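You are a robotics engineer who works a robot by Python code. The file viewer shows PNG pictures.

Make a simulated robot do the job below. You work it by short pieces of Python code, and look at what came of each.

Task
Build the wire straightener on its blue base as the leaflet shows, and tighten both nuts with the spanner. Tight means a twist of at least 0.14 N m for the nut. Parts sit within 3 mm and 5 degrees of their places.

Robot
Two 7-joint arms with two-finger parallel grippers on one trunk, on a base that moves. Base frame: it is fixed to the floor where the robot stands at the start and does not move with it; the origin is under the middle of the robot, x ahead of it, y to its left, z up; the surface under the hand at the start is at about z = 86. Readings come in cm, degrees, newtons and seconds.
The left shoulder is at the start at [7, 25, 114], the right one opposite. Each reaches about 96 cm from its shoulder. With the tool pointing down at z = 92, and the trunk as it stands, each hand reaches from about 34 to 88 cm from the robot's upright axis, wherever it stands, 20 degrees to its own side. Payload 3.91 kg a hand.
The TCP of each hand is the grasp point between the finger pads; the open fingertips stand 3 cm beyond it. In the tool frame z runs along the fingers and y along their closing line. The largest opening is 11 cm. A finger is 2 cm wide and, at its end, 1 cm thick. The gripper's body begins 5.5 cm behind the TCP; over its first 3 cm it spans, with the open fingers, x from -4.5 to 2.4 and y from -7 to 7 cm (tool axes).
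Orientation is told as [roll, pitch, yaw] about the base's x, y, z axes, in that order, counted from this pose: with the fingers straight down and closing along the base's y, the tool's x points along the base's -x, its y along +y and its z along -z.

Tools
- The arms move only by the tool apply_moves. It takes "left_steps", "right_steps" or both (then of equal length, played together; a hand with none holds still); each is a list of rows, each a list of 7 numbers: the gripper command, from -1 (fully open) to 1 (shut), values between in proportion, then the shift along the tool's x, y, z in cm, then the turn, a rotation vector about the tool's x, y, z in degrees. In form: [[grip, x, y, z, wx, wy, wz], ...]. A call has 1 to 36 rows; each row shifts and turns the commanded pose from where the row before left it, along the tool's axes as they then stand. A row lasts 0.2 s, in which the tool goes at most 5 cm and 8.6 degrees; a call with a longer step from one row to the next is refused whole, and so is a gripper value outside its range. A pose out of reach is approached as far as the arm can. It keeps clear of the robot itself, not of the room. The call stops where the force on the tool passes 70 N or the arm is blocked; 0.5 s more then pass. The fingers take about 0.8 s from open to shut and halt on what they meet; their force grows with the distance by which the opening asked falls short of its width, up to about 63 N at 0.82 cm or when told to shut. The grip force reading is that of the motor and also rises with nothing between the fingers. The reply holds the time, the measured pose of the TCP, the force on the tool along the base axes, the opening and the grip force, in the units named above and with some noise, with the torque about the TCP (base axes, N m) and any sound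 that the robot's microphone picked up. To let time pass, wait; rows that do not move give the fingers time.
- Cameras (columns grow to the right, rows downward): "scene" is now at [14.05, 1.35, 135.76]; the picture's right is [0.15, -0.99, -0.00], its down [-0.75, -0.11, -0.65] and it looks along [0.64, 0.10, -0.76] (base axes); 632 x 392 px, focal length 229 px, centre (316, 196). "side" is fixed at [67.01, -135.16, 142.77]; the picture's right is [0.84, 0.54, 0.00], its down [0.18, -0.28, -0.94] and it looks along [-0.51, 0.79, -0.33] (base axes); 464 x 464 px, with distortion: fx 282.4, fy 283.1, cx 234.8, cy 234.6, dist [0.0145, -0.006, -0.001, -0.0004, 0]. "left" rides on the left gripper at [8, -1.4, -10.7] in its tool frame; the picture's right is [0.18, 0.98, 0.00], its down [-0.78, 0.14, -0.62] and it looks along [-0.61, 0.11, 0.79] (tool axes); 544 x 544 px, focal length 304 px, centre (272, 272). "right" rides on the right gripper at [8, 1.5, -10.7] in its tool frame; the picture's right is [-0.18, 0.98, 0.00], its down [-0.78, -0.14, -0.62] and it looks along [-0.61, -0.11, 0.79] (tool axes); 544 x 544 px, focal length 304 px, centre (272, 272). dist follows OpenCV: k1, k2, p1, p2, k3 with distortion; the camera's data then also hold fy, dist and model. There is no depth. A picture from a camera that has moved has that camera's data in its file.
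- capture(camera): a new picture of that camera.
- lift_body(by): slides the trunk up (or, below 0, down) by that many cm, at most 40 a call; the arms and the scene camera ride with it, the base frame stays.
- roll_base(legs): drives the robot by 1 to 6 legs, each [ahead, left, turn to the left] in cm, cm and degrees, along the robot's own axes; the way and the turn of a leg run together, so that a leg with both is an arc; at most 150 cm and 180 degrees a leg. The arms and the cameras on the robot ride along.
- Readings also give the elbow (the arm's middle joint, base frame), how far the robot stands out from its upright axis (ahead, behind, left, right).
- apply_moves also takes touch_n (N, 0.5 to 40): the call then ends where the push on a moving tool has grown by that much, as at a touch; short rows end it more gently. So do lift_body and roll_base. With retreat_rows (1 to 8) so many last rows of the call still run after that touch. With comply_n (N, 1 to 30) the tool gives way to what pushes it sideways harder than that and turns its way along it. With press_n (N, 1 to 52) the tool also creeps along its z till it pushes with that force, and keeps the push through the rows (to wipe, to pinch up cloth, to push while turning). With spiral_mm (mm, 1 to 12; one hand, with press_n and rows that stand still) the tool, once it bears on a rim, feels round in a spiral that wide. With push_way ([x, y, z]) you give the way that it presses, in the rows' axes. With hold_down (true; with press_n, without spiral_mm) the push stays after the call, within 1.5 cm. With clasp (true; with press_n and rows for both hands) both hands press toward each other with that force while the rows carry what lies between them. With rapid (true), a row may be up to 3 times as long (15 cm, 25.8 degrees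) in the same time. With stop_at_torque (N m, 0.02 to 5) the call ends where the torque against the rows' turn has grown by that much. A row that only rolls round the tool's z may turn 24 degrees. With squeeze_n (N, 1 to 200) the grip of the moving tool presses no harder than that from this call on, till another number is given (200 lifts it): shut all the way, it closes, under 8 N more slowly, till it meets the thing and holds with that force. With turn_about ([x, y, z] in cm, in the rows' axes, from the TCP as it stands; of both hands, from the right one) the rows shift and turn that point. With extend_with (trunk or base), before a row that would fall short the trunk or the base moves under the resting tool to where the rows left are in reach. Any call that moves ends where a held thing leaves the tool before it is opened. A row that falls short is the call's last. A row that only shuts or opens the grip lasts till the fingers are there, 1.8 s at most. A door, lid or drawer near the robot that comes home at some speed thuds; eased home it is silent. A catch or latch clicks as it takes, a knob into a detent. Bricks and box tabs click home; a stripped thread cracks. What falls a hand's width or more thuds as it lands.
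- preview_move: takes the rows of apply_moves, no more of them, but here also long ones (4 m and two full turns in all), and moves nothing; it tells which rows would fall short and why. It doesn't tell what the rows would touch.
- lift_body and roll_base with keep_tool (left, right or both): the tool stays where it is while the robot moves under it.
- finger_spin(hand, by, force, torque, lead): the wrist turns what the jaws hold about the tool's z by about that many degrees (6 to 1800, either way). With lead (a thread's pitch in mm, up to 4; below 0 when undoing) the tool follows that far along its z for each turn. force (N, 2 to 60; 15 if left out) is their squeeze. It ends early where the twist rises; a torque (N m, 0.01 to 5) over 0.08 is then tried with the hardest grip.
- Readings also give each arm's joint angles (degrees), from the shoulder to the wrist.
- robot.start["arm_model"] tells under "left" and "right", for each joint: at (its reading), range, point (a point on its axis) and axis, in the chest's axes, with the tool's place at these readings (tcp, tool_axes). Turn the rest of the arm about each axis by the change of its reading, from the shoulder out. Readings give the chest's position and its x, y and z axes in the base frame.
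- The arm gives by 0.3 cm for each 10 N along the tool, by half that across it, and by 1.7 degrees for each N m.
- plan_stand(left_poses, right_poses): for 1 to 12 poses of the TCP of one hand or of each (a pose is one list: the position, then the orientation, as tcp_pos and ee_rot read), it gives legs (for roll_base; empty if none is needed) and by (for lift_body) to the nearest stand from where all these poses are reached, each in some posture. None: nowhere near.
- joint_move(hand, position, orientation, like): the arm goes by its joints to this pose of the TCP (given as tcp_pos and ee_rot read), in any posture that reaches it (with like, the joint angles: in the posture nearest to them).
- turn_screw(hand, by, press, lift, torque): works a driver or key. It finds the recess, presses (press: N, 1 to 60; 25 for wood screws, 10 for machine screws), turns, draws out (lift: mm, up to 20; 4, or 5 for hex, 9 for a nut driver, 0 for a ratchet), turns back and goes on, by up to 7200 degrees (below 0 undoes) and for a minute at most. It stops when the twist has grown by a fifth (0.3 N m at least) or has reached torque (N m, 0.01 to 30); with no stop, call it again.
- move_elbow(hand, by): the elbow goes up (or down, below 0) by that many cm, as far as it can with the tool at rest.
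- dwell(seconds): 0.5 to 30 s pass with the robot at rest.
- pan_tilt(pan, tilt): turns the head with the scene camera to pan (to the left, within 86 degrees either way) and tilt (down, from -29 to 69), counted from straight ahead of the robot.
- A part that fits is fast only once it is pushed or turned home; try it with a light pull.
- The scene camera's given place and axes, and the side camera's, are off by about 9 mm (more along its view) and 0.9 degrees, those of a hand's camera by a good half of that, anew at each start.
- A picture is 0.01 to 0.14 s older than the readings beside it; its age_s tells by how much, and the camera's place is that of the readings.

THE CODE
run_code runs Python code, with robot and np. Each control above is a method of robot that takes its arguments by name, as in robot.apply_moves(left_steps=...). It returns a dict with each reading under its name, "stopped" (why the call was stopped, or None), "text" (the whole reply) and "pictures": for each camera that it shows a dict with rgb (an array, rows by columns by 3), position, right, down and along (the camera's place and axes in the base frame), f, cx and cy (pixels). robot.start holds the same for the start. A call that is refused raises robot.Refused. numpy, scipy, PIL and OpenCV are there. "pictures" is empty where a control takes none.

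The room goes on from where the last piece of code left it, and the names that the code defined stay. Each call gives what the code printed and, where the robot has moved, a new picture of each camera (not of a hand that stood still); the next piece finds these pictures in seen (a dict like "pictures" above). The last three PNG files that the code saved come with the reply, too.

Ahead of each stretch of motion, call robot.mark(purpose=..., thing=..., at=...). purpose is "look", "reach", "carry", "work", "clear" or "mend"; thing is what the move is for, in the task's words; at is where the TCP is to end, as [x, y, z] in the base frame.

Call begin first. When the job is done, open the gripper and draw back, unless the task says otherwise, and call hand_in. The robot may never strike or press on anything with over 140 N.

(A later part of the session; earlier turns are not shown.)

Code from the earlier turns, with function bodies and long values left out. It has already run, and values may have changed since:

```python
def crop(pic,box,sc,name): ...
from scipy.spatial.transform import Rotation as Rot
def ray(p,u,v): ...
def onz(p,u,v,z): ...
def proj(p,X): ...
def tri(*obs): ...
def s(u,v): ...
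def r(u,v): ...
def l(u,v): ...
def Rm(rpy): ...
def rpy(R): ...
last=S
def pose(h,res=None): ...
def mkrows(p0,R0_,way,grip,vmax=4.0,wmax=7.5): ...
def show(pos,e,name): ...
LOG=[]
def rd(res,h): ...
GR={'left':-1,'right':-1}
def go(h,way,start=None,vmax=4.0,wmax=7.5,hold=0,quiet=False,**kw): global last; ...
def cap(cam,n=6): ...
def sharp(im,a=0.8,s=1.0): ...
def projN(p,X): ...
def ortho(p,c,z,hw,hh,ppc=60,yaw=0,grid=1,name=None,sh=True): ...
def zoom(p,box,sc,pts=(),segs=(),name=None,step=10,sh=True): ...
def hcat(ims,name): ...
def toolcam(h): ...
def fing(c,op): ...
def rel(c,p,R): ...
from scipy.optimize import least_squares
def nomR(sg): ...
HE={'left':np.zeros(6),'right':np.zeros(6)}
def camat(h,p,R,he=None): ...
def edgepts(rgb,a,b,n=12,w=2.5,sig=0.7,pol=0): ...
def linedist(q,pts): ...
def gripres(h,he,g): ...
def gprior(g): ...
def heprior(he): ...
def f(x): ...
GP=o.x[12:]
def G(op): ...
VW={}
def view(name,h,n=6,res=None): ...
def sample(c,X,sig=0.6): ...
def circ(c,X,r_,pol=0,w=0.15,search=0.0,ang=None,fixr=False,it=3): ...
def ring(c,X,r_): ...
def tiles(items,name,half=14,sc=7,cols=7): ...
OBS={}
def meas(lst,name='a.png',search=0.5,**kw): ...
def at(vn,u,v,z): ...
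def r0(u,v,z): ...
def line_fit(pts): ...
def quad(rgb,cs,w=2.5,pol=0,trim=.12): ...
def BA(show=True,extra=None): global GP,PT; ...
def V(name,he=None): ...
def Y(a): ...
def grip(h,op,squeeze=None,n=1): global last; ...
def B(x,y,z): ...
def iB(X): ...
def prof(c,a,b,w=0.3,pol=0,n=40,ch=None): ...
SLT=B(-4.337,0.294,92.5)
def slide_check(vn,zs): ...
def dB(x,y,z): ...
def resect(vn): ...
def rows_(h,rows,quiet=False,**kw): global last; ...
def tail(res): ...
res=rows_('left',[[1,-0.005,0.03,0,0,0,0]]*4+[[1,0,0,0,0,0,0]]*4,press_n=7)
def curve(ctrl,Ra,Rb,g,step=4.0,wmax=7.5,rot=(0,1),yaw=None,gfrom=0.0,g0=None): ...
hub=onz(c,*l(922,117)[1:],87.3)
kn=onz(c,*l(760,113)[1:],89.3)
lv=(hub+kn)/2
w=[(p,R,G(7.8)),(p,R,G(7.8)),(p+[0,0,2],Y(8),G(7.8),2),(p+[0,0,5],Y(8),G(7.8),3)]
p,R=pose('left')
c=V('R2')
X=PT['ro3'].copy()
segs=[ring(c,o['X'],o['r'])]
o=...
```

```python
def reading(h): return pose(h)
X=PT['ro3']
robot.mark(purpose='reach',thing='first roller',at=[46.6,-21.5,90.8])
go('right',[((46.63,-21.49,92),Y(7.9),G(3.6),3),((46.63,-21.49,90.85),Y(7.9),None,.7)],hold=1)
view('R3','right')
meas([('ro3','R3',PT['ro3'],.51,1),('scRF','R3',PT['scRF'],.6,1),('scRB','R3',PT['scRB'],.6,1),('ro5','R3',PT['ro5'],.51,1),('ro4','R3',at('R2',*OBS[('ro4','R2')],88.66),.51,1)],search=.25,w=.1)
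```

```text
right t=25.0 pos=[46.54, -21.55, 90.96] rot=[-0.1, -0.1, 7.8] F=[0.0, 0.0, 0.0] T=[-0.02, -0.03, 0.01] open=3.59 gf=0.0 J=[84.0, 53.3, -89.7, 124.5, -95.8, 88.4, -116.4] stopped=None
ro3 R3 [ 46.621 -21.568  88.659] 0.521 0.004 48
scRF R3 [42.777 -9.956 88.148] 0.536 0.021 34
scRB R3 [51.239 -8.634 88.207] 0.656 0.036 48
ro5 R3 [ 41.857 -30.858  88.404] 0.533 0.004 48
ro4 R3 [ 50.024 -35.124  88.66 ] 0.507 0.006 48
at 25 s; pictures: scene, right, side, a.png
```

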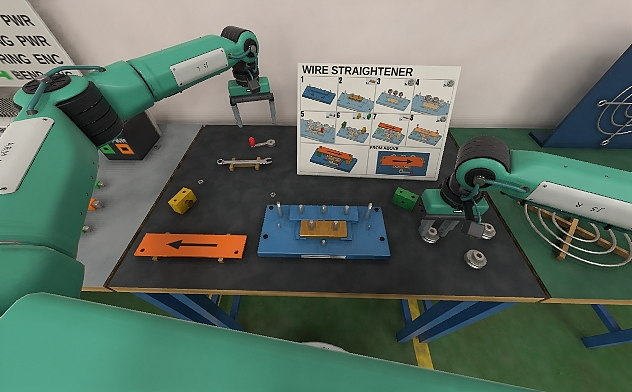

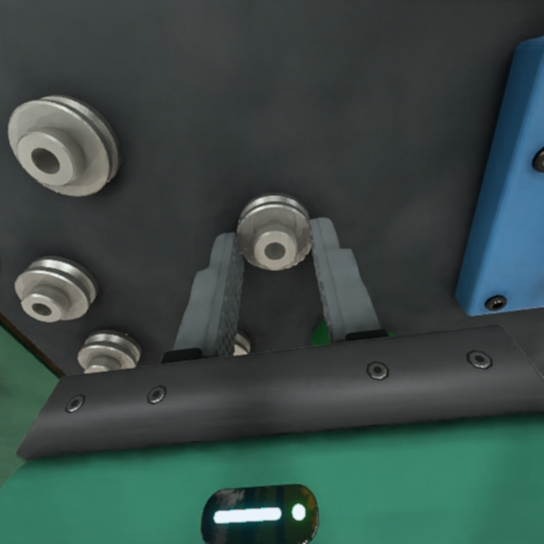

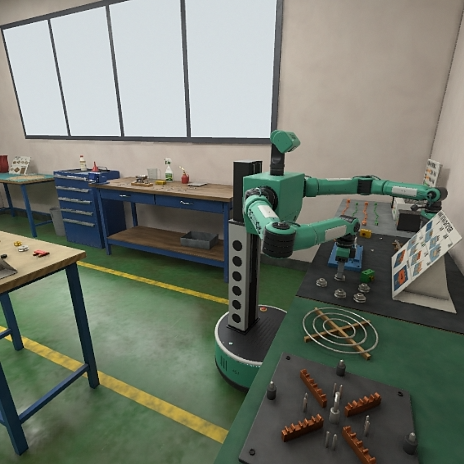

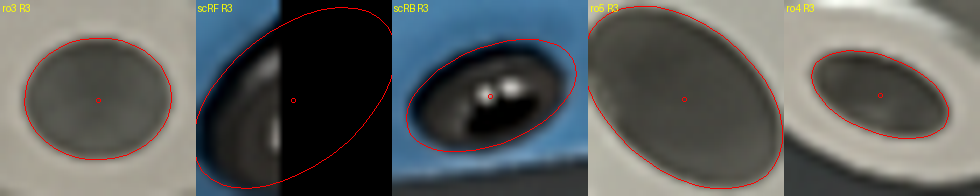

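```python
OBS.pop(('scRF','R3'));OBS.pop(('scRB','R3'))
import inspect
def BA(show=True,extra=None,sp=.06,sr=.1):
    global GP,PT
    vns=sorted({v for _,v in OBS});names=sorted({p for p,_ in OBS if sum(1 for a,_ in OBS if a==p)>1})
    X0=[tri(*[(V(v),*OBS[(p,v)]) for a,v in OBS if a==p])[0] for p in names]
    idx={v:[(names.index(p),OBS[(p,vv)]) for p,vv in OBS if vv==v and p in names] for v in vns};vns=[v for v in vns if idx[v]]
    def f(x,det=False):
        he={'left':x[:6],'right':x[6:12]};g=x[12:19];dv=x[19:19+6*len(vns)].reshape(-1,6);X=x[19+6*len(vns):].reshape(-1,3)
        r_=[gripres('left',he['left'],g)*.7,gripres('right',he['right'],g)*.7,gprior(g),heprior(he['left']),heprior(he['right']),(dv/[sp,sp,sp,sr,sr,sr]).ravel()];D={}
        for k,v in enumerate(vns):
            w=VW[v];c=camat(w['h'],w['p']+dv[k,:3],Rot.from_rotvec(np.radians(dv[k,3:])).as_matrix()@w['R'],he[w['h']])
            e=projN(c,X[[i for i,_ in idx[v]]])-np.array([u for _,u in idx[v]]);r_.append(e.ravel()/.2);D[v]=e
        Xd=dict(zip(names,X))
        for grp in SAMEZ:
            z=np.array([Xd[k][2] for k in grp if k in Xd])
            if len(z)>1: r_.append((z-z.mean())/.02)
        return D if det else np.concatenate(r_)
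    o=least_squares(f,np.r_[HE['left'],HE['right'],GP,np.ravel([VW[v].get('dv',np.zeros(6)) for v in vns]),np.ravel(X0)],loss='soft_l1',max_nfev=25)
    sd=np.sqrt(np.diag(np.linalg.inv(o.jac.T@o.jac)));x=o.x
    HE['left']=x[:6];HE['right']=x[6:12];GP=x[12:19];PT=dict(zip(names,x[19+6*len(vns):].reshape(-1,3)));SD=sd[19+6*len(vns):].reshape(-1,3)
    print('HE',x[:6],x[6:12],'\nsd',sd[:12],'\nGP',GP,o.cost)
    D=f(x,True)
    for k,v in enumerate(vns):
        VW[v]['dv']=x[19+6*k:25+6*k]
        if show: print(v,VW[v]['dv'],'rms',np.sqrt((D[v]**2).mean()).round(2),[names[i] for (i,_),e in zip(idx[v],D[v]) if np.abs(e).max()>.6])
    if show:
        for i,n in enumerate(names): print(n,PT[n],SD[i])
SAMEZ=[['ro1','ro2','ro3','ro4','ro5'],['scRB','scRF','scLF','scLB'],['dwL','dwR'],['stL','stR'],['pL','pM','pR','sL','sR'],['slp1','slp2'],['slc0','slc1'],['yelB','yelS','grB','grS'],['nutA','nutB']]
BA()
p,R=pose('right')
go('right',[(p+[0,0,-.15],R)],quiet=True)
grip('right',None,squeeze=25)
ZG=pose('right')[0][2]
pL=onz(V('R0'),*OBS[('pL','R0')],PT['pM'][2]);print('pL',pL)
robot.mark(purpose='carry',thing='first roller',at=[round(pL[0],1),round(pL[1],1),93.9])
p,R=pose('right')
go('right',curve([p,p+[0,0,12],p+[0,3,11],(pL[0],pL[1]-6,101),(pL[0],pL[1],100),(pL[0],pL[1],98.5)],R,Y(7.9),1),hold=2)
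view('R4','right')
```

```text
HE [ 0.312 -0.152 -0.395 -0.597  0.341 -0.041] [ 0.225 -0.204  0.645 -0.328 -0.021  0.183] 
sd [0.058 0.031 0.132 0.085 0.159 0.104 0.056 0.026 0.128 0.08  0.145 0.098] 
GP [ 2.332 -6.327  2.478  4.523  0.955  2.998  5.513] 28.16100545439175
L0 [ 0.034  0.045 -0.002  0.085 -0.042  0.005] rms 0.05 []
L1 [-0.072 -0.078 -0.007 -0.034  0.032 -0.012] rms 0.07 []
L2 [ 0.017  0.012  0.001 -0.022 -0.019 -0.009] rms 0.09 []
L3 [ 0.035  0.024 -0.031 -0.085 -0.009  0.007] rms 0.09 []
L4 [ 0.006 -0.062 -0.037  0.059  0.02  -0.024] rms 0.04 []
L5 [-0.011 -0.084  0.046  0.019 -0.026  0.054] rms 0.08 []
R0 [-0.019  0.095  0.19   0.038 -0.001  0.062] rms 0.06 []
R2 [-0.036 -0.018  0.001  0.029  0.032 -0.057] rms 0.04 []
R3 [ 0.026  0.045 -0.032  0.02  -0.    -0.01 ] rms 0.02 []
dwL [42.106 14.782 89.232] [0.075 0.095 0.152]
dwR [45.152 -6.561 89.231] [0.072 0.042 0.15 ]
grS [ 56.924 -14.584  89.861] [0.107 0.054 0.157]
nutB [53.282 20.061 86.564] [0.082 0.065 0.185]
pC [39.176  3.485 89.611] [0.067 0.06  0.175]
pM [47.276  4.632 91.777] [0.088 0.061 0.154]
ring [62.903 39.845 87.735] [0.096 0.103 0.195]
ro3 [ 46.681 -21.524  88.565] [0.083 0.051 0.168]
ro4 [ 50.051 -35.048  88.567] [0.104 0.103 0.169]
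ro5 [ 41.847 -30.592  88.566] [0.075 0.084 0.169]
scLF [39.051 17.267 87.966] [0.073 0.106 0.154]
scRB [51.375 -8.607 87.97 ] [0.089 0.047 0.153]
scRF [42.888 -9.806 87.972] [0.069 0.041 0.151]
slc0 [51.895 35.528 86.984] [0.076 0.082 0.177]
slc1 [57.643 26.161 86.98 ] [0.084 0.065 0.177]
slp1 [51.379 32.014 89.736] [0.071 0.069 0.157]
slp2 [54.29  27.285 89.734] [0.074 0.062 0.158]
stR [48.332 -6.101 93.553] [0.076 0.042 0.144]
yelB [47.629 42.235 89.863] [0.076 0.093 0.156]
right t=26.8 pos=[46.59, -21.55, 90.83] rot=[0.2, 0.2, 7.8] F=[0.2, 1.1, 1.0] T=[0.0, 0.01, -0.03] open=2.16 gf=23.8 J=[83.9, 53.3, -89.6, 124.3, -95.6, 88.3, -116.7] stopped=None
pL [46.507 10.136 91.777]
right t=30.4 pos=[46.56, 10.03, 98.38] rot=[-0.2, -0.1, 7.7] F=[-0.3, 0.5, -2.3] T=[0.02, 0.02, 0.03] open=2.16 gf=24.4 J=[92.1, 5.8, -87.1, 100.4, -87.9, 92.8, -93.0] stopped=None
at 30 s; pictures: scene, right, side
```

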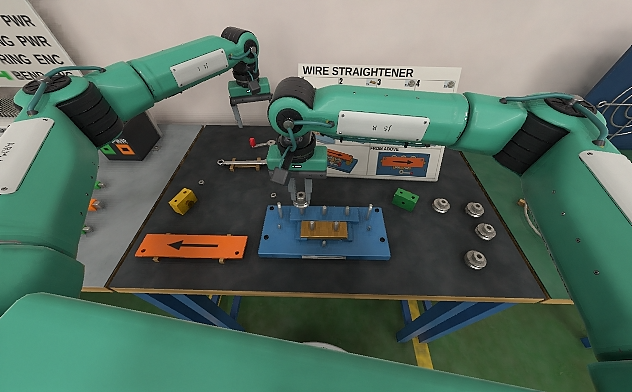

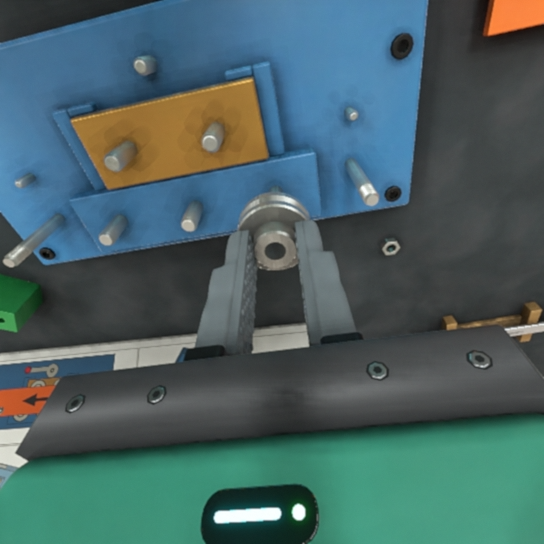

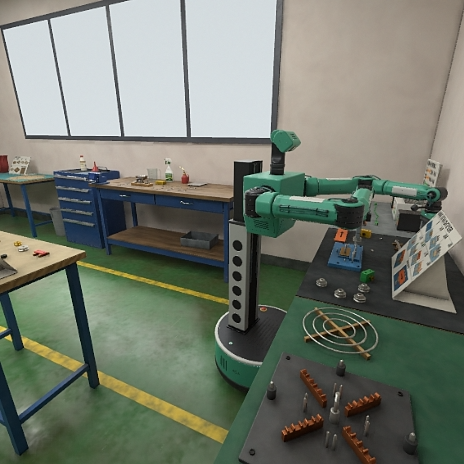

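```python
meas([('pM','R4',PT['pM'],.4,-1),('pR','R4',at('R4',105,240,91.77),.4,-1),('sL','R4',at('R4',210,144,91.77),.4,-1),('sR','R4',at('R4',112,163,91.77),.4,-1),('pC','R4',PT['pC'],.31,-1),
('stL','R4',at('R4',373,200,93.55),.32,-1),('stR','R4',PT['stR'],.32,-1),('dwL','R4',PT['dwL'],.2,-1),('dwR','R4',PT['dwR'],.2,-1),('scLF','R4',PT['scLF'],.6,1),('scLB','R4',at('R4',393,194,87.97),.6,1),('nutB','R4',PT['nutB'],.39,1)],search=.25,w=.1)
BA()
```

```text
pM R4 [47.371  4.604 91.777] 0.414 0.01 48
pR R4 [48.163 -0.937 91.77 ] 0.401 0.012 48
sL R4 [42.573  6.809 91.77 ] 0.395 0.006 48
sR R4 [43.355  1.305 91.77 ] 0.396 0.01 48
pC R4 [39.215  3.434 89.611] 0.29 0.005 48
stL R4 [45.395 15.238 93.55 ] 0.305 0.006 45
stR R4 [48.423 -6.248 93.553] 0.315 0.008 43
dwL R4 [42.162 14.788 89.232] 0.201 0.009 48
dwR R4 [45.181 -6.689 89.231] 0.198 0.011 48
scLF R4 [39.098 17.29  87.966] 0.594 0.005 48
scLB R4 [47.613 18.48  87.97 ] 0.598 0.014 48
nutB R4 [53.28  19.869 86.564] 0.388 0.013 48
HE [ 0.336 -0.16  -0.432 -0.612  0.34  -0.048] [ 0.258 -0.206  0.618 -0.356 -0.089  0.165] 
sd [0.069 0.025 0.143 0.07  0.158 0.085 0.067 0.023 0.138 0.07  0.141 0.084] 
GP [ 2.341 -6.35   2.486  4.536  0.958  2.998  5.528] 33.813963437335474
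L0 [ 0.047  0.024  0.014  0.045 -0.059  0.034] rms 0.06 []
L1 [-0.07  -0.109 -0.011 -0.05   0.029 -0.014] rms 0.08 []
L2 [ 0.016 -0.018 -0.022 -0.007 -0.012 -0.029] rms 0.08 []
L3 [ 0.049  0.036 -0.006 -0.054  0.011  0.009] rms 0.1 []
L4 [ 0.016 -0.041 -0.014  0.075  0.027 -0.026] rms 0.05 []
L5 [-0.002 -0.063  0.067  0.03  -0.021  0.053] rms 0.09 []
R0 [-0.028  0.09   0.194  0.028  0.016  0.028] rms 0.08 []
R2 [-0.034 -0.029  0.005  0.036  0.042 -0.075] rms 0.06 []
R3 [ 0.033  0.041 -0.034  0.023  0.001 -0.015] rms 0.03 []
R4 [-0.037  0.046 -0.054  0.052 -0.048  0.068] rms 0.07 []
dwL [42.105 14.829 89.263] [0.068 0.059 0.158]
dwR [45.144 -6.553 89.27 ] [0.074 0.036 0.157]
grS [ 56.942 -14.588  89.875] [0.102 0.051 0.165]
nutB [53.298 19.994 86.478] [0.083 0.051 0.171]
pC [39.177  3.506 89.62 ] [0.066 0.04  0.158]
pM [47.329  4.667 91.76 ] [0.075 0.04  0.156]
pR [48.142 -0.885 91.735] [0.077 0.039 0.157]
ring [62.909 39.826 87.729] [0.1   0.099 0.202]
ro3 [ 46.681 -21.524  88.585] [0.088 0.051 0.176]
ro4 [ 50.05  -35.057  88.587] [0.108 0.101 0.177]
ro5 [ 41.84  -30.596  88.585] [0.083 0.082 0.177]
scLF [39.046 17.324 87.991] [0.067 0.067 0.159]
scRB [51.38  -8.596 88.003] [0.087 0.043 0.16 ]
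scRF [42.882 -9.8   88.006] [0.073 0.039 0.158]
slc0 [51.888 35.503 86.965] [0.08  0.078 0.182]
slc1 [57.651 26.12  86.959] [0.087 0.059 0.182]
slp1 [51.371 31.987 89.72 ] [0.076 0.064 0.162]
slp2 [54.29  27.247 89.715] [0.078 0.056 0.162]
stL [45.306 15.272 93.609] [0.073 0.06  0.155]
stR [48.33  -6.092 93.598] [0.077 0.036 0.153]
yelB [47.611 42.204 89.876] [0.079 0.087 0.165]
at 30 s; pictures: a.png
```

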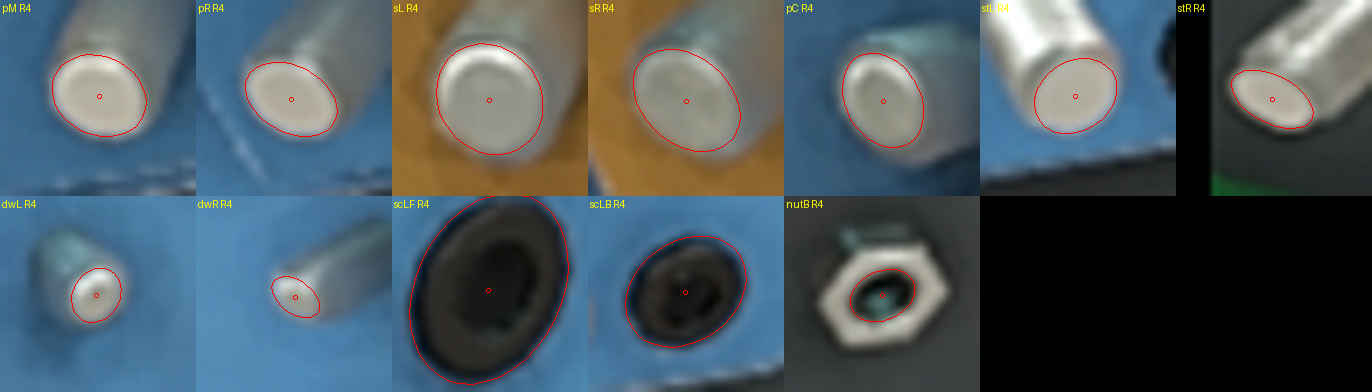

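```python
BY=8.07;BO=np.array([47.325,4.665,0])
for k in ('pM','pR','pC','stL','stR','dwL','dwR','scLF','scRF','scRB'): print(k,iB(PT[k]))
for k in ('sL','sR'): print(k,iB(onz(V('R4'),*OBS[(k,'R4')],91.75)))
print('pL',iB(onz(V('R0'),*OBS[('pL','R0')],91.75)))
def tp(vn):
    w=VW[vn];dv=w.get('dv',np.zeros(6));return w['p']+dv[:3],Rot.from_rotvec(np.radians(dv[3:])).as_matrix()@w['R']
def bore(vn,dz,r_=.52,search=.3):
    p,R=tp(vn);o=circ(V(vn),p+R@[0,0,dz],r_,1,w=.1,search=search);print('bore',o['X'],round(o['r'],3),round(o['res'],3),'in tool',R.T@(o['X']-p));return R.T@(o['X']-p),o
bt,o=bore('R4',2.23)
PIN={'pL':B(0,5.6,91.75),'pM':B(0,0,91.75),'pR':B(0,-5.6,91.75)}
def aim(vn,toolpt,target,Rt):
    """TCP reading at which the tool point stands on target (view's bias taken off)"""
    dv=VW[vn].get('dv',np.zeros(6));return np.array(target)-Rt@toolpt-dv[:3]
Rt=Y(7.8);t=aim('R4',bt+[0,0,2.6],PIN['pL'],Rt);print(t,pose('right')[0])
res=go('right',[(t+[0,0,.6],Rt,None,.6),(t+[0,0,-.5],Rt,None,.25),(t+[0,0,-3.1],Rt,None,.45)],touch_n=5)
```

```text
pM [ 0.005  0.002 91.76 ]
pR [ 0.03  -5.609 91.735]
pC [-8.23  -0.004 89.62 ]
stL [-0.51  10.785 93.609]
stR [ -0.515 -10.792  93.598]
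dwL [-3.741 10.796 89.263]
dwR [ -3.734 -10.801  89.27 ]
scLF [-6.42  13.696 87.991]
scRF [ -6.43  -13.698  88.006]
scRB [  2.153 -13.698  88.003]
sL [-4.439  2.85  91.75 ]
sR [-4.431 -2.701 91.75 ]
pL [-0.001  5.585 91.75 ]
bore [46.555 10.07  96.096] 0.516 0.005 in tool [-0.026 -0.004  2.23 ]
[46.55  10.164 96.634] [46.56 10.03 98.38]
right t=33.5 pos=[46.49, 10.27, 94.37] rot=[-0.2, -0.1, 7.7] F=[0.5, 0.2, -1.9] T=[-0.03, -0.01, 0.01] open=2.16 gf=24.4 J=[89.1, 5.6, -90.0, 100.3, -91.3, 90.2, -92.9] stopped=stopped in row 12 (right hand): the force on the tool changed by as much as was asked; the commanded pose now lies on the row's line, as far along as the tool got
at 33 s; pictures: scene, right, side
```

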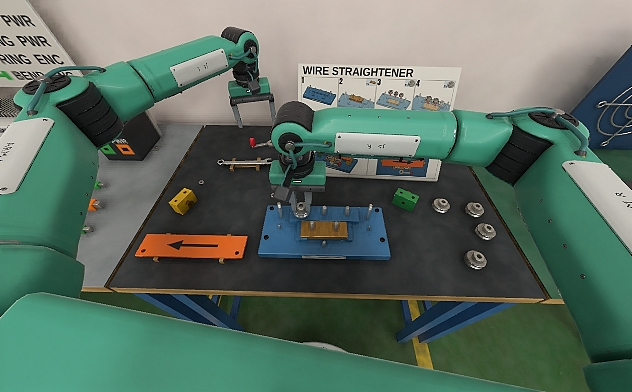

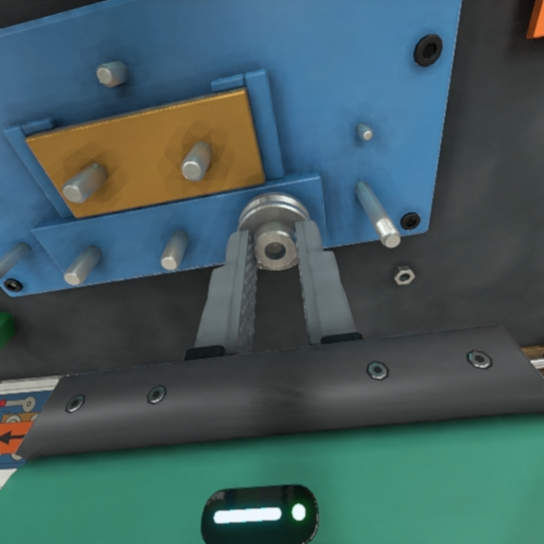

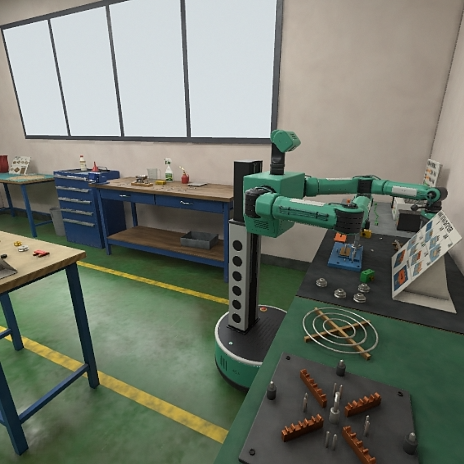

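```python
robot.mark(purpose='work',thing='first roller',at=[46.5,10.2,93.9])
res=rows_('right',[[1,0,0,0,0,0,0]]*5,press_n=8);tail(res)
view('R5','right');zoom(V('R5'),(225,175,325,280),9,name='a.png')
```

```text
right t=34.6 pos=[46.45, 10.22, 93.91] rot=[-0.2, -0.2, 7.7] F=[1.4, -3.1, 7.1] T=[-0.03, -0.03, 0.01] open=2.16 gf=24.3 J=[88.8, 5.5, -90.3, 100.3, -91.8, 89.9, -92.8] stopped=None
 ['left_mean force: [-0.17, -0.34, -0.06]', 'right_mean force: [1.43, -2.72, 2.63]']
at 35 s; pictures: scene, right, side, a.png
```

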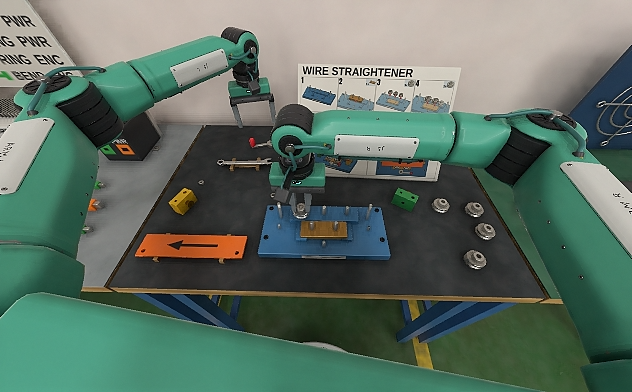

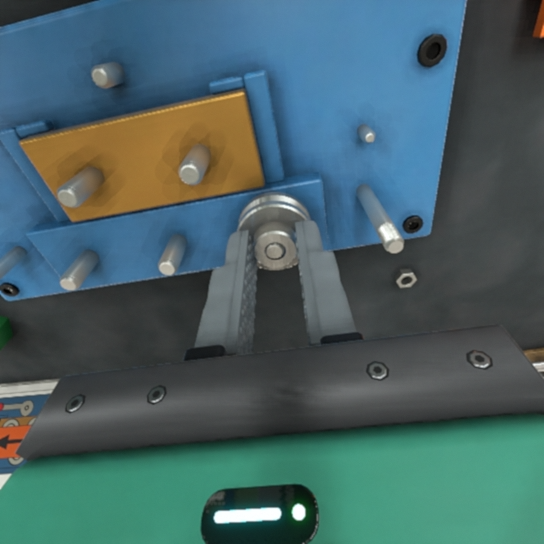

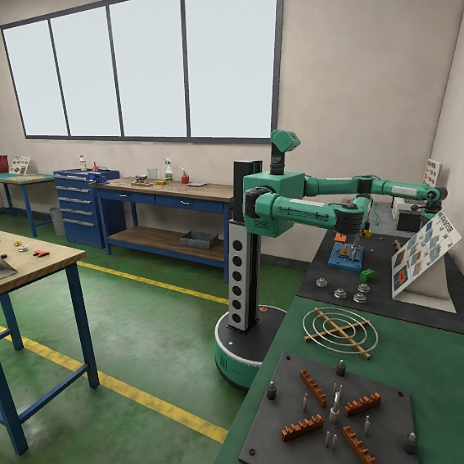

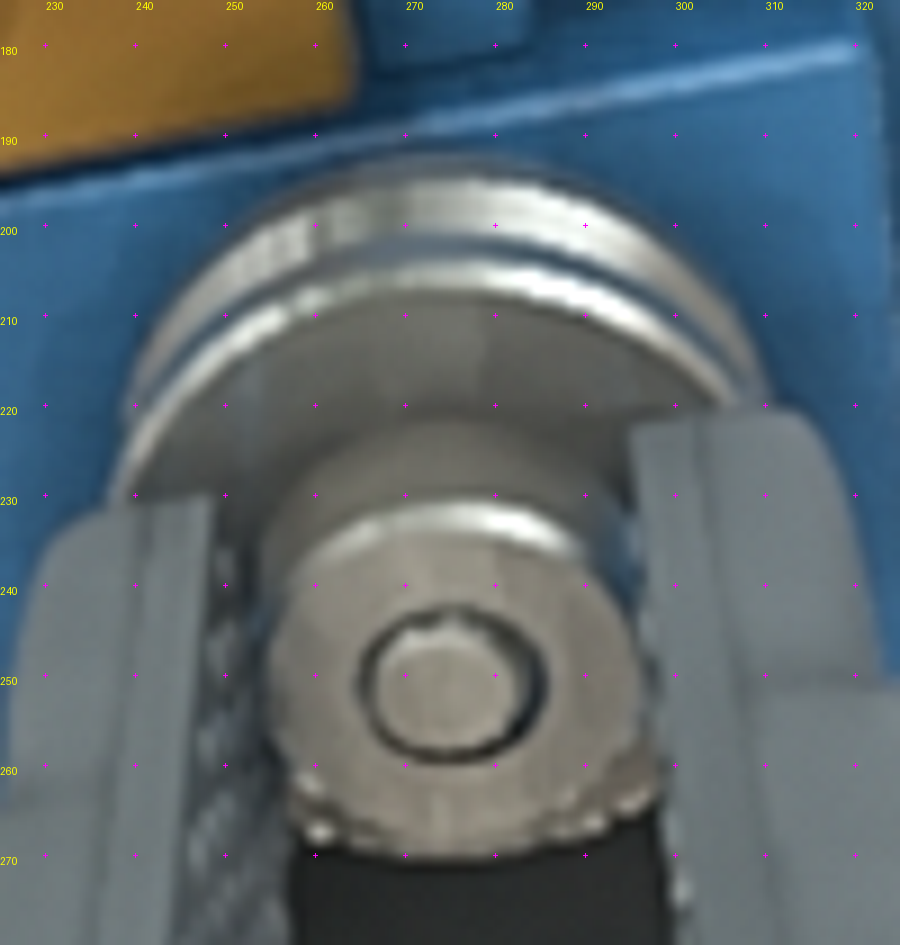

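```python
ZR=88.585
RO={'ro5':PT['ro5'],'ro4':PT['ro4'],'ro1':at('R0',*OBS[('ro1','R0')],ZR),'ro2':at('R2',*OBS[('ro2','R2')],ZR)};print(RO)
def release_fetch(X,prev,thing):
    p,R=pose('right')
    robot.mark(purpose='clear',thing=prev,at=(p+[0,0,3.5]).round(1).tolist())
    go('right',[(p,R,G(3.4)),(p,R,G(3.4)),(p+[0,0,1.5],Y(7.9),None,2),(p+[0,0,3.8],Y(7.9),None,3)],quiet=True)
    robot.mark(purpose='reach',thing=thing,at=[round(X[0],1),round(X[1],1),90.8])
    p,R=pose('right');e=np.array([X[0],X[1],90.8])
    w=curve([p,p+[0,-2,3.5],(e[0],e[1]+3,103),e+[0,0,10],e+[0,0,1.5]],R,Y(7.9),G(3.6))+[(e,Y(7.9),None,.8)]
    go('right',w,hold=1)
def carry_roller(pin,thing):
    grip('right',None,squeeze=25);zg=pose('right')[0][2]
    robot.mark(purpose='carry',thing=thing,at=[round(pin[0],1),round(pin[1],1),93.9])
    p,R=pose('right');e=np.array([pin[0],pin[1],97.7])
    go('right',curve([p,p+[0,0,13],p+[0,3,12],e+[0,-5,5],e+[0,0,3.5],e],R,Y(7.9),1),hold=2)
    return zg
release_fetch(RO['ro5'],'first roller','second roller')
view('R6','right');print(bore('R6',pose('right')[0][2]-ZR)[0])
```

```text
{'ro5': array([ 41.84 , -30.596,  88.585]), 'ro4': array([ 50.05 , -35.057,  88.587]), 'ro1': array([ 56.699, -25.788,  88.585]), 'ro2': array([ 56.688, -34.294,  88.585])}
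right t=39.9 pos=[41.53, -30.59, 91.01] rot=[-0.3, 0.1, 7.9] F=[-0.3, 0.2, -0.1] T=[0.0, 0.02, 0.03] open=3.63 gf=0.0 J=[79.6, 70.6, -86.2, 132.4, -97.0, 88.1, -126.1] stopped=None
bore [ 41.66  -30.639  88.585] 0.51 0.004 in tool [-0.127 -0.053  2.425]
[-0.127 -0.053  2.425]
at 40 s; pictures: scene, right, side
```

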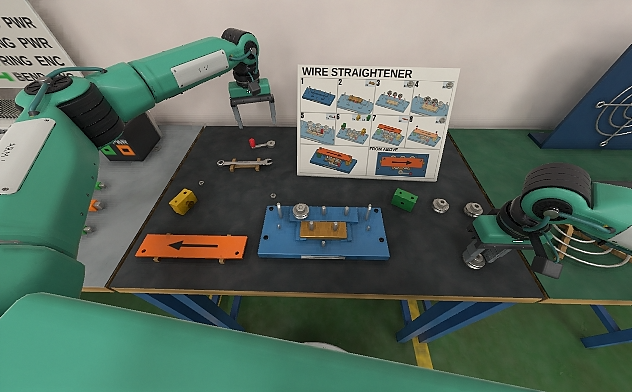

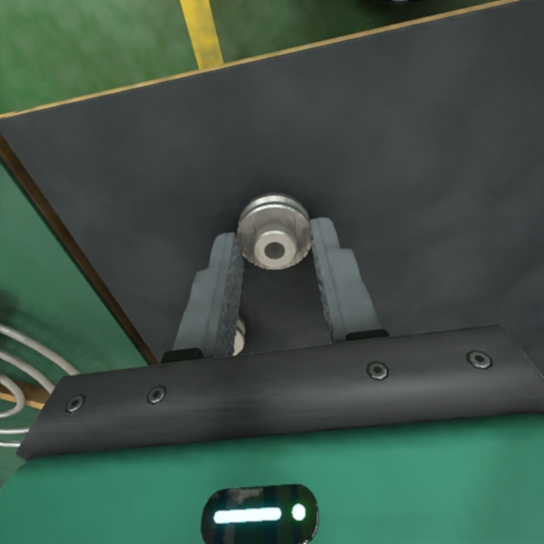

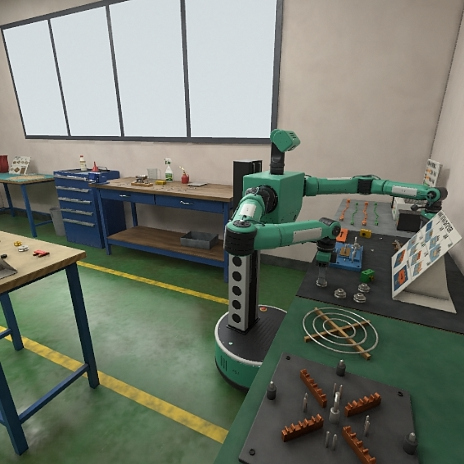

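```python
TG={}
def go(h,way,start=None,vmax=4.0,wmax=7.5,hold=0,quiet=False,**kw):
    global last
    p,R=TG[h] if start=='tg' else (start if start is not None else pose(h))
    rows=mkrows(p,R,way,GR[h],vmax,wmax)
    rows+= [[rows[-1][0],0,0,0,0,0,0]]*hold
    res=robot.apply_moves(**{h+'_steps':rows},**kw);last=res;GR[h]=rows[-1][0]
    LOG.append(res);TG[h]=pose(h) if res['stopped'] else (np.array(way[-1][0],float),way[-1][1])
    if not quiet or res['stopped']: print(rd(res,h),'| err',pose(h)[0]-way[-1][0])
    return res
def release_fetch(X,prev,thing):
    p,R=pose('right')
    robot.mark(purpose='clear',thing=prev,at=(p+[0,0,3.5]).round(1).tolist())
    go('right',[(p,R,G(3.4)),(p,R,G(3.4)),(p+[0,0,1.5],Y(7.9),None,2),(p+[0,0,3.8],Y(7.9),None,3)],quiet=True)
    robot.mark(purpose='reach',thing=thing,at=[round(X[0],1),round(X[1],1),90.8])
    p,R=TG['right'];e=np.array([X[0],X[1],90.95])
    w=curve([p,p+[0,-2,3.5],(e[0],e[1]+3,103),e+[0,0,10],e+[0,0,1.5]],R,Y(7.9),G(3.6))+[(e,Y(7.9),None,.8)]
    go('right',w,start='tg',hold=1)
def autoview(vn,h,names,show='a.png'):
    view(vn,h);c=V(vn);lst=[]
    for k in names:
        uv=projN(c,PT[k])
        if 14<uv[0]<530 and 14<uv[1]<325:
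            r_,pol={'p':(.4,-1),'s':(.4,-1)}.get(k[0],(0,0))
            if k=='pC': r_=.3
            if k[:2]=='st': r_=.31
            if k[:2]=='dw': r_,pol=.2,-1
            if k[:2]=='sc': r_,pol=.6,1
            if k[:3]=='nut': r_,pol=.39,1
            lst.append((k,vn,PT[k],r_,pol))
    T=[]
    for pt,vn,X,r_,pol in lst:
        o=circ(c,X,r_,pol,search=.25,w=.1)
        if o is None or o['res']>.02 or abs(o['r']-r_)>.04: print('skip',pt);continue
        OBS[(pt,vn)]=o['uv'];T.append((pt+' '+vn,c,o['uv'],[ring(c,o['X'],o['r'])]))
    if show: tiles(T,show,half=18,sc=5,cols=8)
    return resect(vn)
for k in ('sL','sR'): PT[k]=onz(V('R4'),*OBS[(k,'R4')],91.75)
PT['scLB']=onz(V('R4'),*OBS[('scLB','R4')],88.0)
p,R=pose('right');go('right',[(p+[.1,0,-.2],R)],quiet=True)
zg=carry_roller(PIN['pM'],'second roller')
autoview('R7','right',['pR','sL','sR','pC','stL','stR','dwL','dwR','scLF','scRF','scLB','scRB'])
bt,o=bore('R7',zg-ZR)
```

```text
right t=42.1 pos=[41.65, -30.63, 90.82] rot=[-0.1, 0.1, 8.0] F=[0.6, 0.8, 0.0] T=[0.0, -0.01, -0.04] open=2.14 gf=24.6 J=[79.3, 70.6, -86.3, 131.9, -97.0, 87.8, -126.6] stopped=None
right t=46.1 pos=[47.73, 4.58, 97.3] rot=[-0.1, 0.1, 8.0] F=[0.4, 0.2, -1.1] T=[0.0, -0.01, 0.02] open=2.14 gf=24.6 J=[90.3, 13.7, -87.0, 105.4, -89.0, 93.1, -96.2] stopped=None | err [ 0.405 -0.085 -0.4  ]
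skip scLB
skip scRB
R7 dv [-0.074 -0.049 -0.02  -0.205  0.083 -0.038] rms px 0.26
bore [47.717  4.52  95.045] 0.513 0.005 in tool [-0.067 -0.007  2.235]
at 46 s; pictures: scene, right, side, a.png
```

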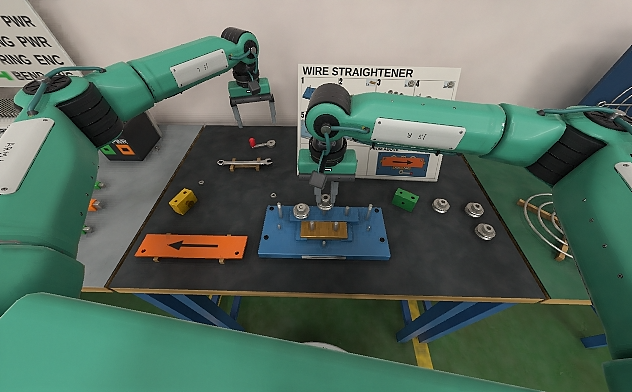

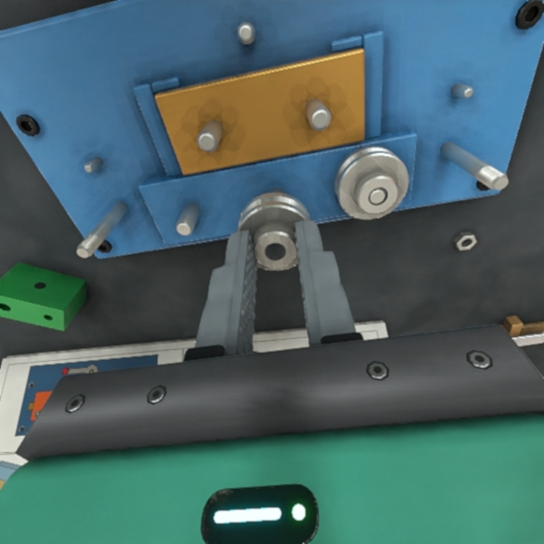

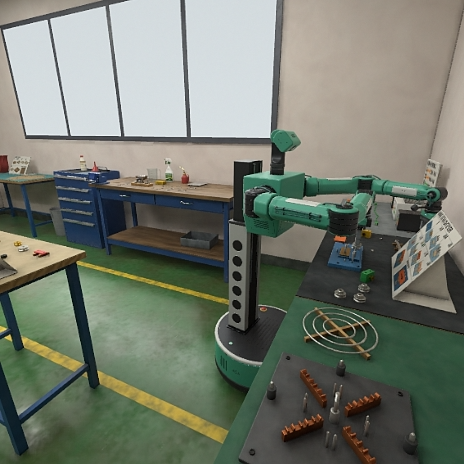

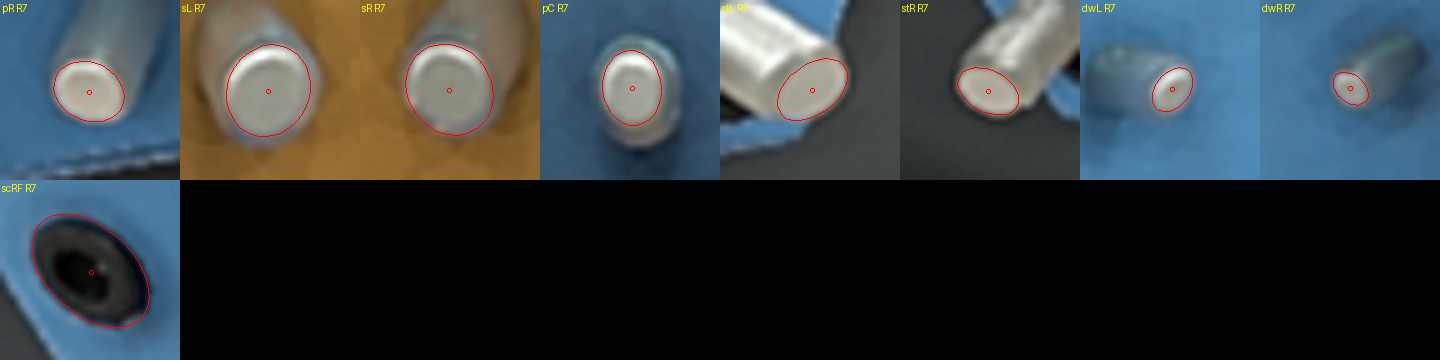

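```python
def insert_roller(vn,bt,pin):
    Rt=pose('right')[1];t=aim(vn,bt+[0,0,2.6],pin,Rt);p=pose('right')[0];print('aim',t,'from',p)
    w=[(t+[0,0,max(.45,(p[2]-t[2])*.6)],Rt,None,.5),(t+[0,0,.3],Rt,None,.3),(t+[0,0,-.4],Rt,None,.25),(t+[0,0,-3.15],Rt,None,.45)]
    return go('right',w,touch_n=11)
res=insert_roller('R7',bt,PIN['pM'])
```

```text
aim [47.339  4.722 96.605] from [47.73  4.58 97.3 ]
right t=48.8 pos=[47.2, 4.75, 93.93] rot=[-0.1, 0.0, 7.9] F=[2.2, -0.9, 5.2] T=[0.02, 0.01, 0.03] open=2.14 gf=24.6 J=[87.8, 13.6, -89.3, 106.1, -92.3, 90.9, -95.4] stopped=None | err [-0.139  0.028  0.475]
at 49 s; pictures: scene, right, side
```

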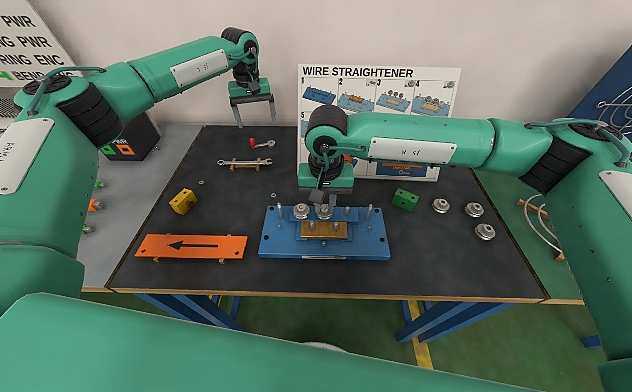

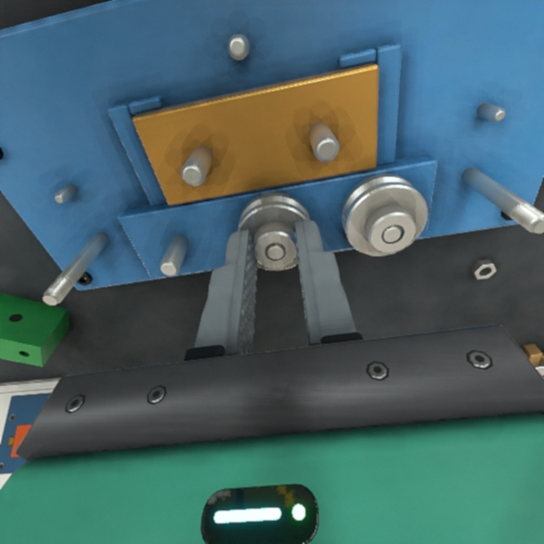

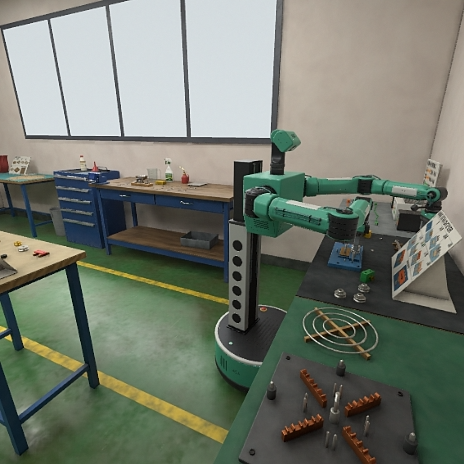

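```python
def release_fetch(X,prev,thing):
    p,R=pose('right')
    robot.mark(purpose='clear',thing=prev,at=(p+[0,0,3.5]).round(1).tolist())
    go('right',[(p,R,G(3.4)),(p,R,G(3.4)),(p+[0,0,1.5],R,None,2),(p+[0,0,3.8],R,None,3)],start='tg',quiet=True)
    robot.mark(purpose='reach',thing=thing,at=[round(X[0],1),round(X[1],1),90.8])
    p,R=TG['right'];e=np.array([X[0],X[1],91.1])
    w=curve([p,p+[0,-2,3.5],(e[0],e[1]+3,103),e+[0,0,10],e+[0,0,1.5]],R,Y(7.9),G(3.6))+[(e,Y(7.9),None,.8)]
    go('right',w,start='tg',hold=1)
def carry_roller(pin,thing):
    grip('right',None,squeeze=25);zg=pose('right')[0][2]
    robot.mark(purpose='carry',thing=thing,at=[round(pin[0],1),round(pin[1],1),93.9])
    p,R=pose('right');e=np.array([pin[0],pin[1],98.1])
    go('right',curve([p,p+[0,0,13],p+[0,3,12],e+[0,-5,5],e+[0,0,3.5],e],R,Y(7.9),1),hold=2)
    return zg
release_fetch(RO['ro4'],'second roller','third roller')
view('R8','right');b8=bore('R8',pose('right')[0][2]-ZR,search=.45)[0]
```

```text
right t=53.9 pos=[49.81, -35.07, 91.4] rot=[0.1, 0.3, 7.4] F=[0.0, 0.5, -0.4] T=[0.01, -0.02, -0.02] open=3.55 gf=0.2 J=[83.9, 68.5, -88.2, 117.1, -93.7, 87.5, -138.8] stopped=None | err [-0.24  -0.013  0.3  ]
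bore [ 50.196 -35.108  88.585] 0.519 0.004 in tool [-0.393 -0.092  2.813]
at 54 s; pictures: scene, right, side
```

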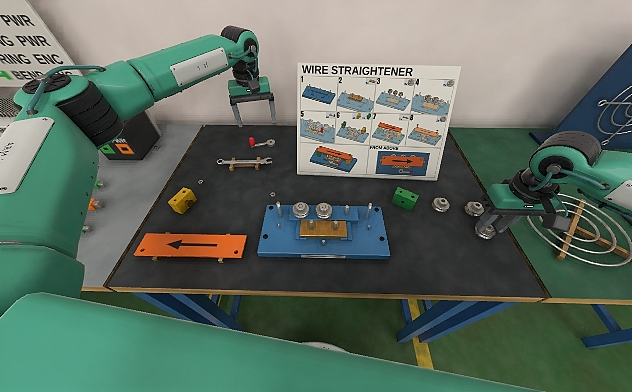

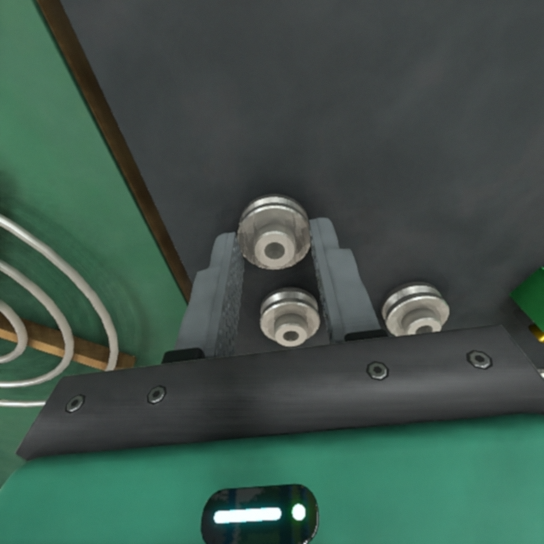

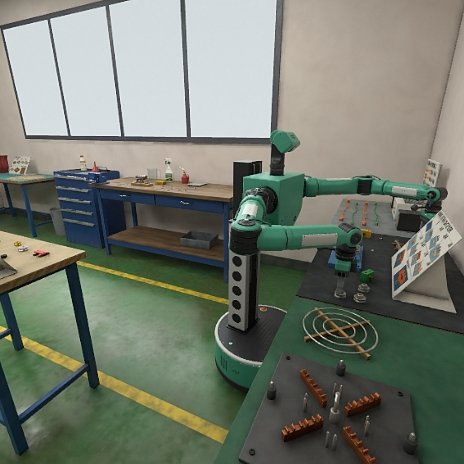

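```python
DEL={'right':Rot.from_euler('xyz',[-.45,0,-.45],degrees=True).as_matrix(),'left':np.eye(3)}
def go(h,way,start=None,vmax=4.0,wmax=7.5,hold=0,quiet=False,**kw):
    global last
    p,R=TG[h] if isinstance(start,str) else (start if start is not None else pose(h))
    w2=[(p+DEL[h].T@(np.array(w[0],float)-p),*w[1:]) for w in way]
    rows=mkrows(p,R,w2,GR[h],vmax,wmax)
    rows+= [[rows[-1][0],0,0,0,0,0,0]]*hold
    res=robot.apply_moves(**{h+'_steps':rows},**kw);last=res;GR[h]=rows[-1][0]
    LOG.append(res);TG[h]=pose(h) if res['stopped'] else (np.array(way[-1][0],float),way[-1][1])
    if not quiet or res['stopped']: print(rd(res,h),'| err',pose(h)[0]-way[-1][0])
    return res
meas([('ro2','R8',RO['ro2'],.51,1)],search=.4,w=.1)
p,R=pose('right');go('right',[(p+[.33,-.04,-.55],R)],quiet=True)
zg=carry_roller(PIN['pR'],'third roller')
autoview('R9','right',['sL','sR','pC','stL','stR','dwL','dwR','scLF','scRF'])
bt,o=bore('R9',zg-ZR)
```

```text
ro2 R8 [ 56.87  -34.366  88.585] 0.498 0.013 48
right t=55.7 pos=[50.03, -35.18, 90.76] rot=[-0.1, 0.0, 7.4] F=[0.8, -0.3, 0.2] T=[0.03, 0.0, -0.01] open=2.13 gf=23.7 J=[83.3, 68.1, -88.4, 116.5, -94.5, 87.0, -138.9] stopped=None
right t=59.1 pos=[47.77, -1.1, 98.67] rot=[0.2, 0.2, 8.0] F=[-0.1, 0.7, -2.2] T=[0.0, 0.01, 0.02] open=2.15 gf=22.9 J=[91.7, 21.9, -85.9, 111.1, -86.9, 93.7, -98.6] stopped=None | err [-0.341 -0.22   0.57 ]
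R9 dv [-0.01   0.063 -0.012 -0.384 -0.107 -0.162] rms px 0.25
bore [47.732 -1.049 96.483] 0.514 0.005 in tool [ 0.024 -0.001  2.175]
at 59 s; pictures: scene, right, side, a.png
```

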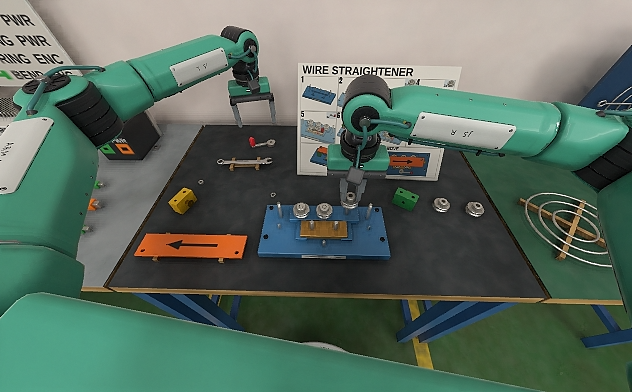

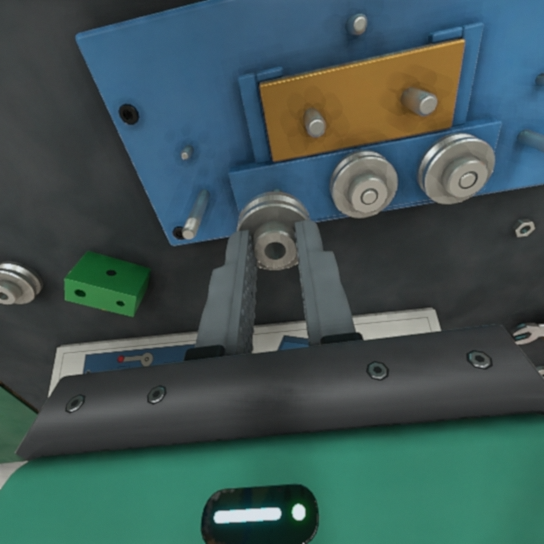

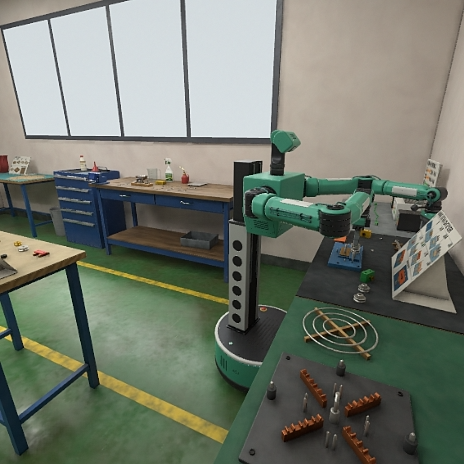

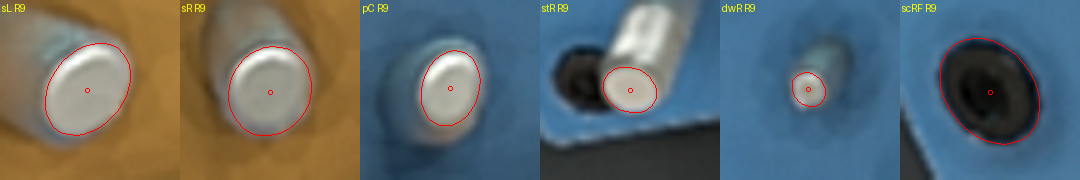

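```python
RC={'right':Rm((.3,.1,8.0)),'left':Rm((0,0,23))}
def go(h,way,start=None,vmax=4.0,wmax=7.5,hold=0,quiet=False,**kw):
    """orientations are commanded ones; None keeps the commanded orientation"""
    global last
    p=TG[h][0] if isinstance(start,str) else (start if start is not None else pose(h)[0])
    w2=[];Rp=RC[h]
    for w in way:
        Rp=Rp if w[1] is None else w[1];w2.append((w[0],Rp,*w[2:]))
    rows=mkrows(p,RC[h],w2,GR[h],vmax,wmax)
    rows+= [[rows[-1][0],0,0,0,0,0,0]]*hold
    res=robot.apply_moves(**{h+'_steps':rows},**kw);last=res;GR[h]=rows[-1][0]
    LOG.append(res)
    if res['stopped'] and np.degrees(Rot.from_matrix(pose(h)[1].T@Rp).magnitude())>1.2: RC[h]=pose(h)[1]
    else: RC[h]=Rp
    TG[h]=pose(h) if res['stopped'] else (np.array(way[-1][0],float),Rp)
    if not quiet or res['stopped']: print(rd(res,h),'| err',pose(h)[0]-way[-1][0])
    return res
PT['pL']=PIN['pL']
meas([('pM','R9',PT['pM'],.4,-1),('pL','R9',PIN['pL'],.4,-1),('pL','R7',PIN['pL'],.4,-1),('grB','R9',at('R9',80.5,293,89.87),.43,1),('grS','R9',PT['grS'],.32,1),('ro1','R9',RO['ro1'],.51,1)],search=.15,w=.07)
OBS.pop(('ro1','R9'),None);OBS.pop(('ro2','R8'))
BA(show=False)
for v in ('R4','R7','R9'): print(v,VW[v]['dv'])
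for k in ('pL','pM','pR','sL','sR','pC','stL','stR','dwL','dwR','grB','grS'): print(k,PT[k],iB(PT[k]))
```

```text
pM R9 [47.299  4.652 91.76 ] 0.387 0.005 48
pL R9 [46.531 10.18  91.75 ] 0.395 0.005 48
pL R7 [46.546 10.206 91.75 ] 0.393 0.005 48
grB R9 [ 55.656 -17.545  89.87 ] 0.417 0.014 48
grS R9 [ 57.014 -14.637  89.875] 0.315 0.018 48
ro1 R9 [ 56.755 -25.789  88.585] 0.464 0.02 40
HE [ 0.333 -0.167 -0.418 -0.631  0.305 -0.065] [ 0.245 -0.191  0.627 -0.3   -0.045  0.204] 
sd [0.062 0.023 0.137 0.065 0.144 0.079 0.061 0.02  0.133 0.063 0.129 0.075] 
GP [ 2.318 -6.327  2.493  4.549  0.958  2.998  5.524] 44.07816127673125
R4 [-0.023  0.052 -0.048  0.099 -0.032  0.104]
R7 [-0.067 -0.052 -0.008 -0.096  0.035  0.016]
R9 [ 0.018  0.023  0.004 -0.072 -0.018 -0.064]
pL [46.565 10.213 91.732] [ 0.026  5.6   91.732]
pM [47.341  4.668 91.747] [ 0.016  0.001 91.747]
pR [48.149 -0.875 91.724] [ 0.038 -5.601 91.724]
sL [42.541  6.871 91.739] [-4.427  2.855 91.739]
sR [43.372  1.343 91.723] [-4.38  -2.735 91.723]
pC [39.183  3.508 89.626] [-8.223 -0.003 89.626]
stL [45.314 15.277 93.609] [-0.502 10.789 93.609]
stR [48.344 -6.094 93.587] [ -0.501 -10.796  93.587]
dwL [42.122 14.838 89.247] [-3.723 10.802 89.247]
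dwR [45.16  -6.551 89.256] [ -3.718 -10.801  89.256]
grB [ 55.661 -17.515  89.819] [  5.14  -23.13   89.819]
grS [ 57.002 -14.605  89.827] [  6.876 -20.438  89.827]
at 59 s; pictures: a.png
```

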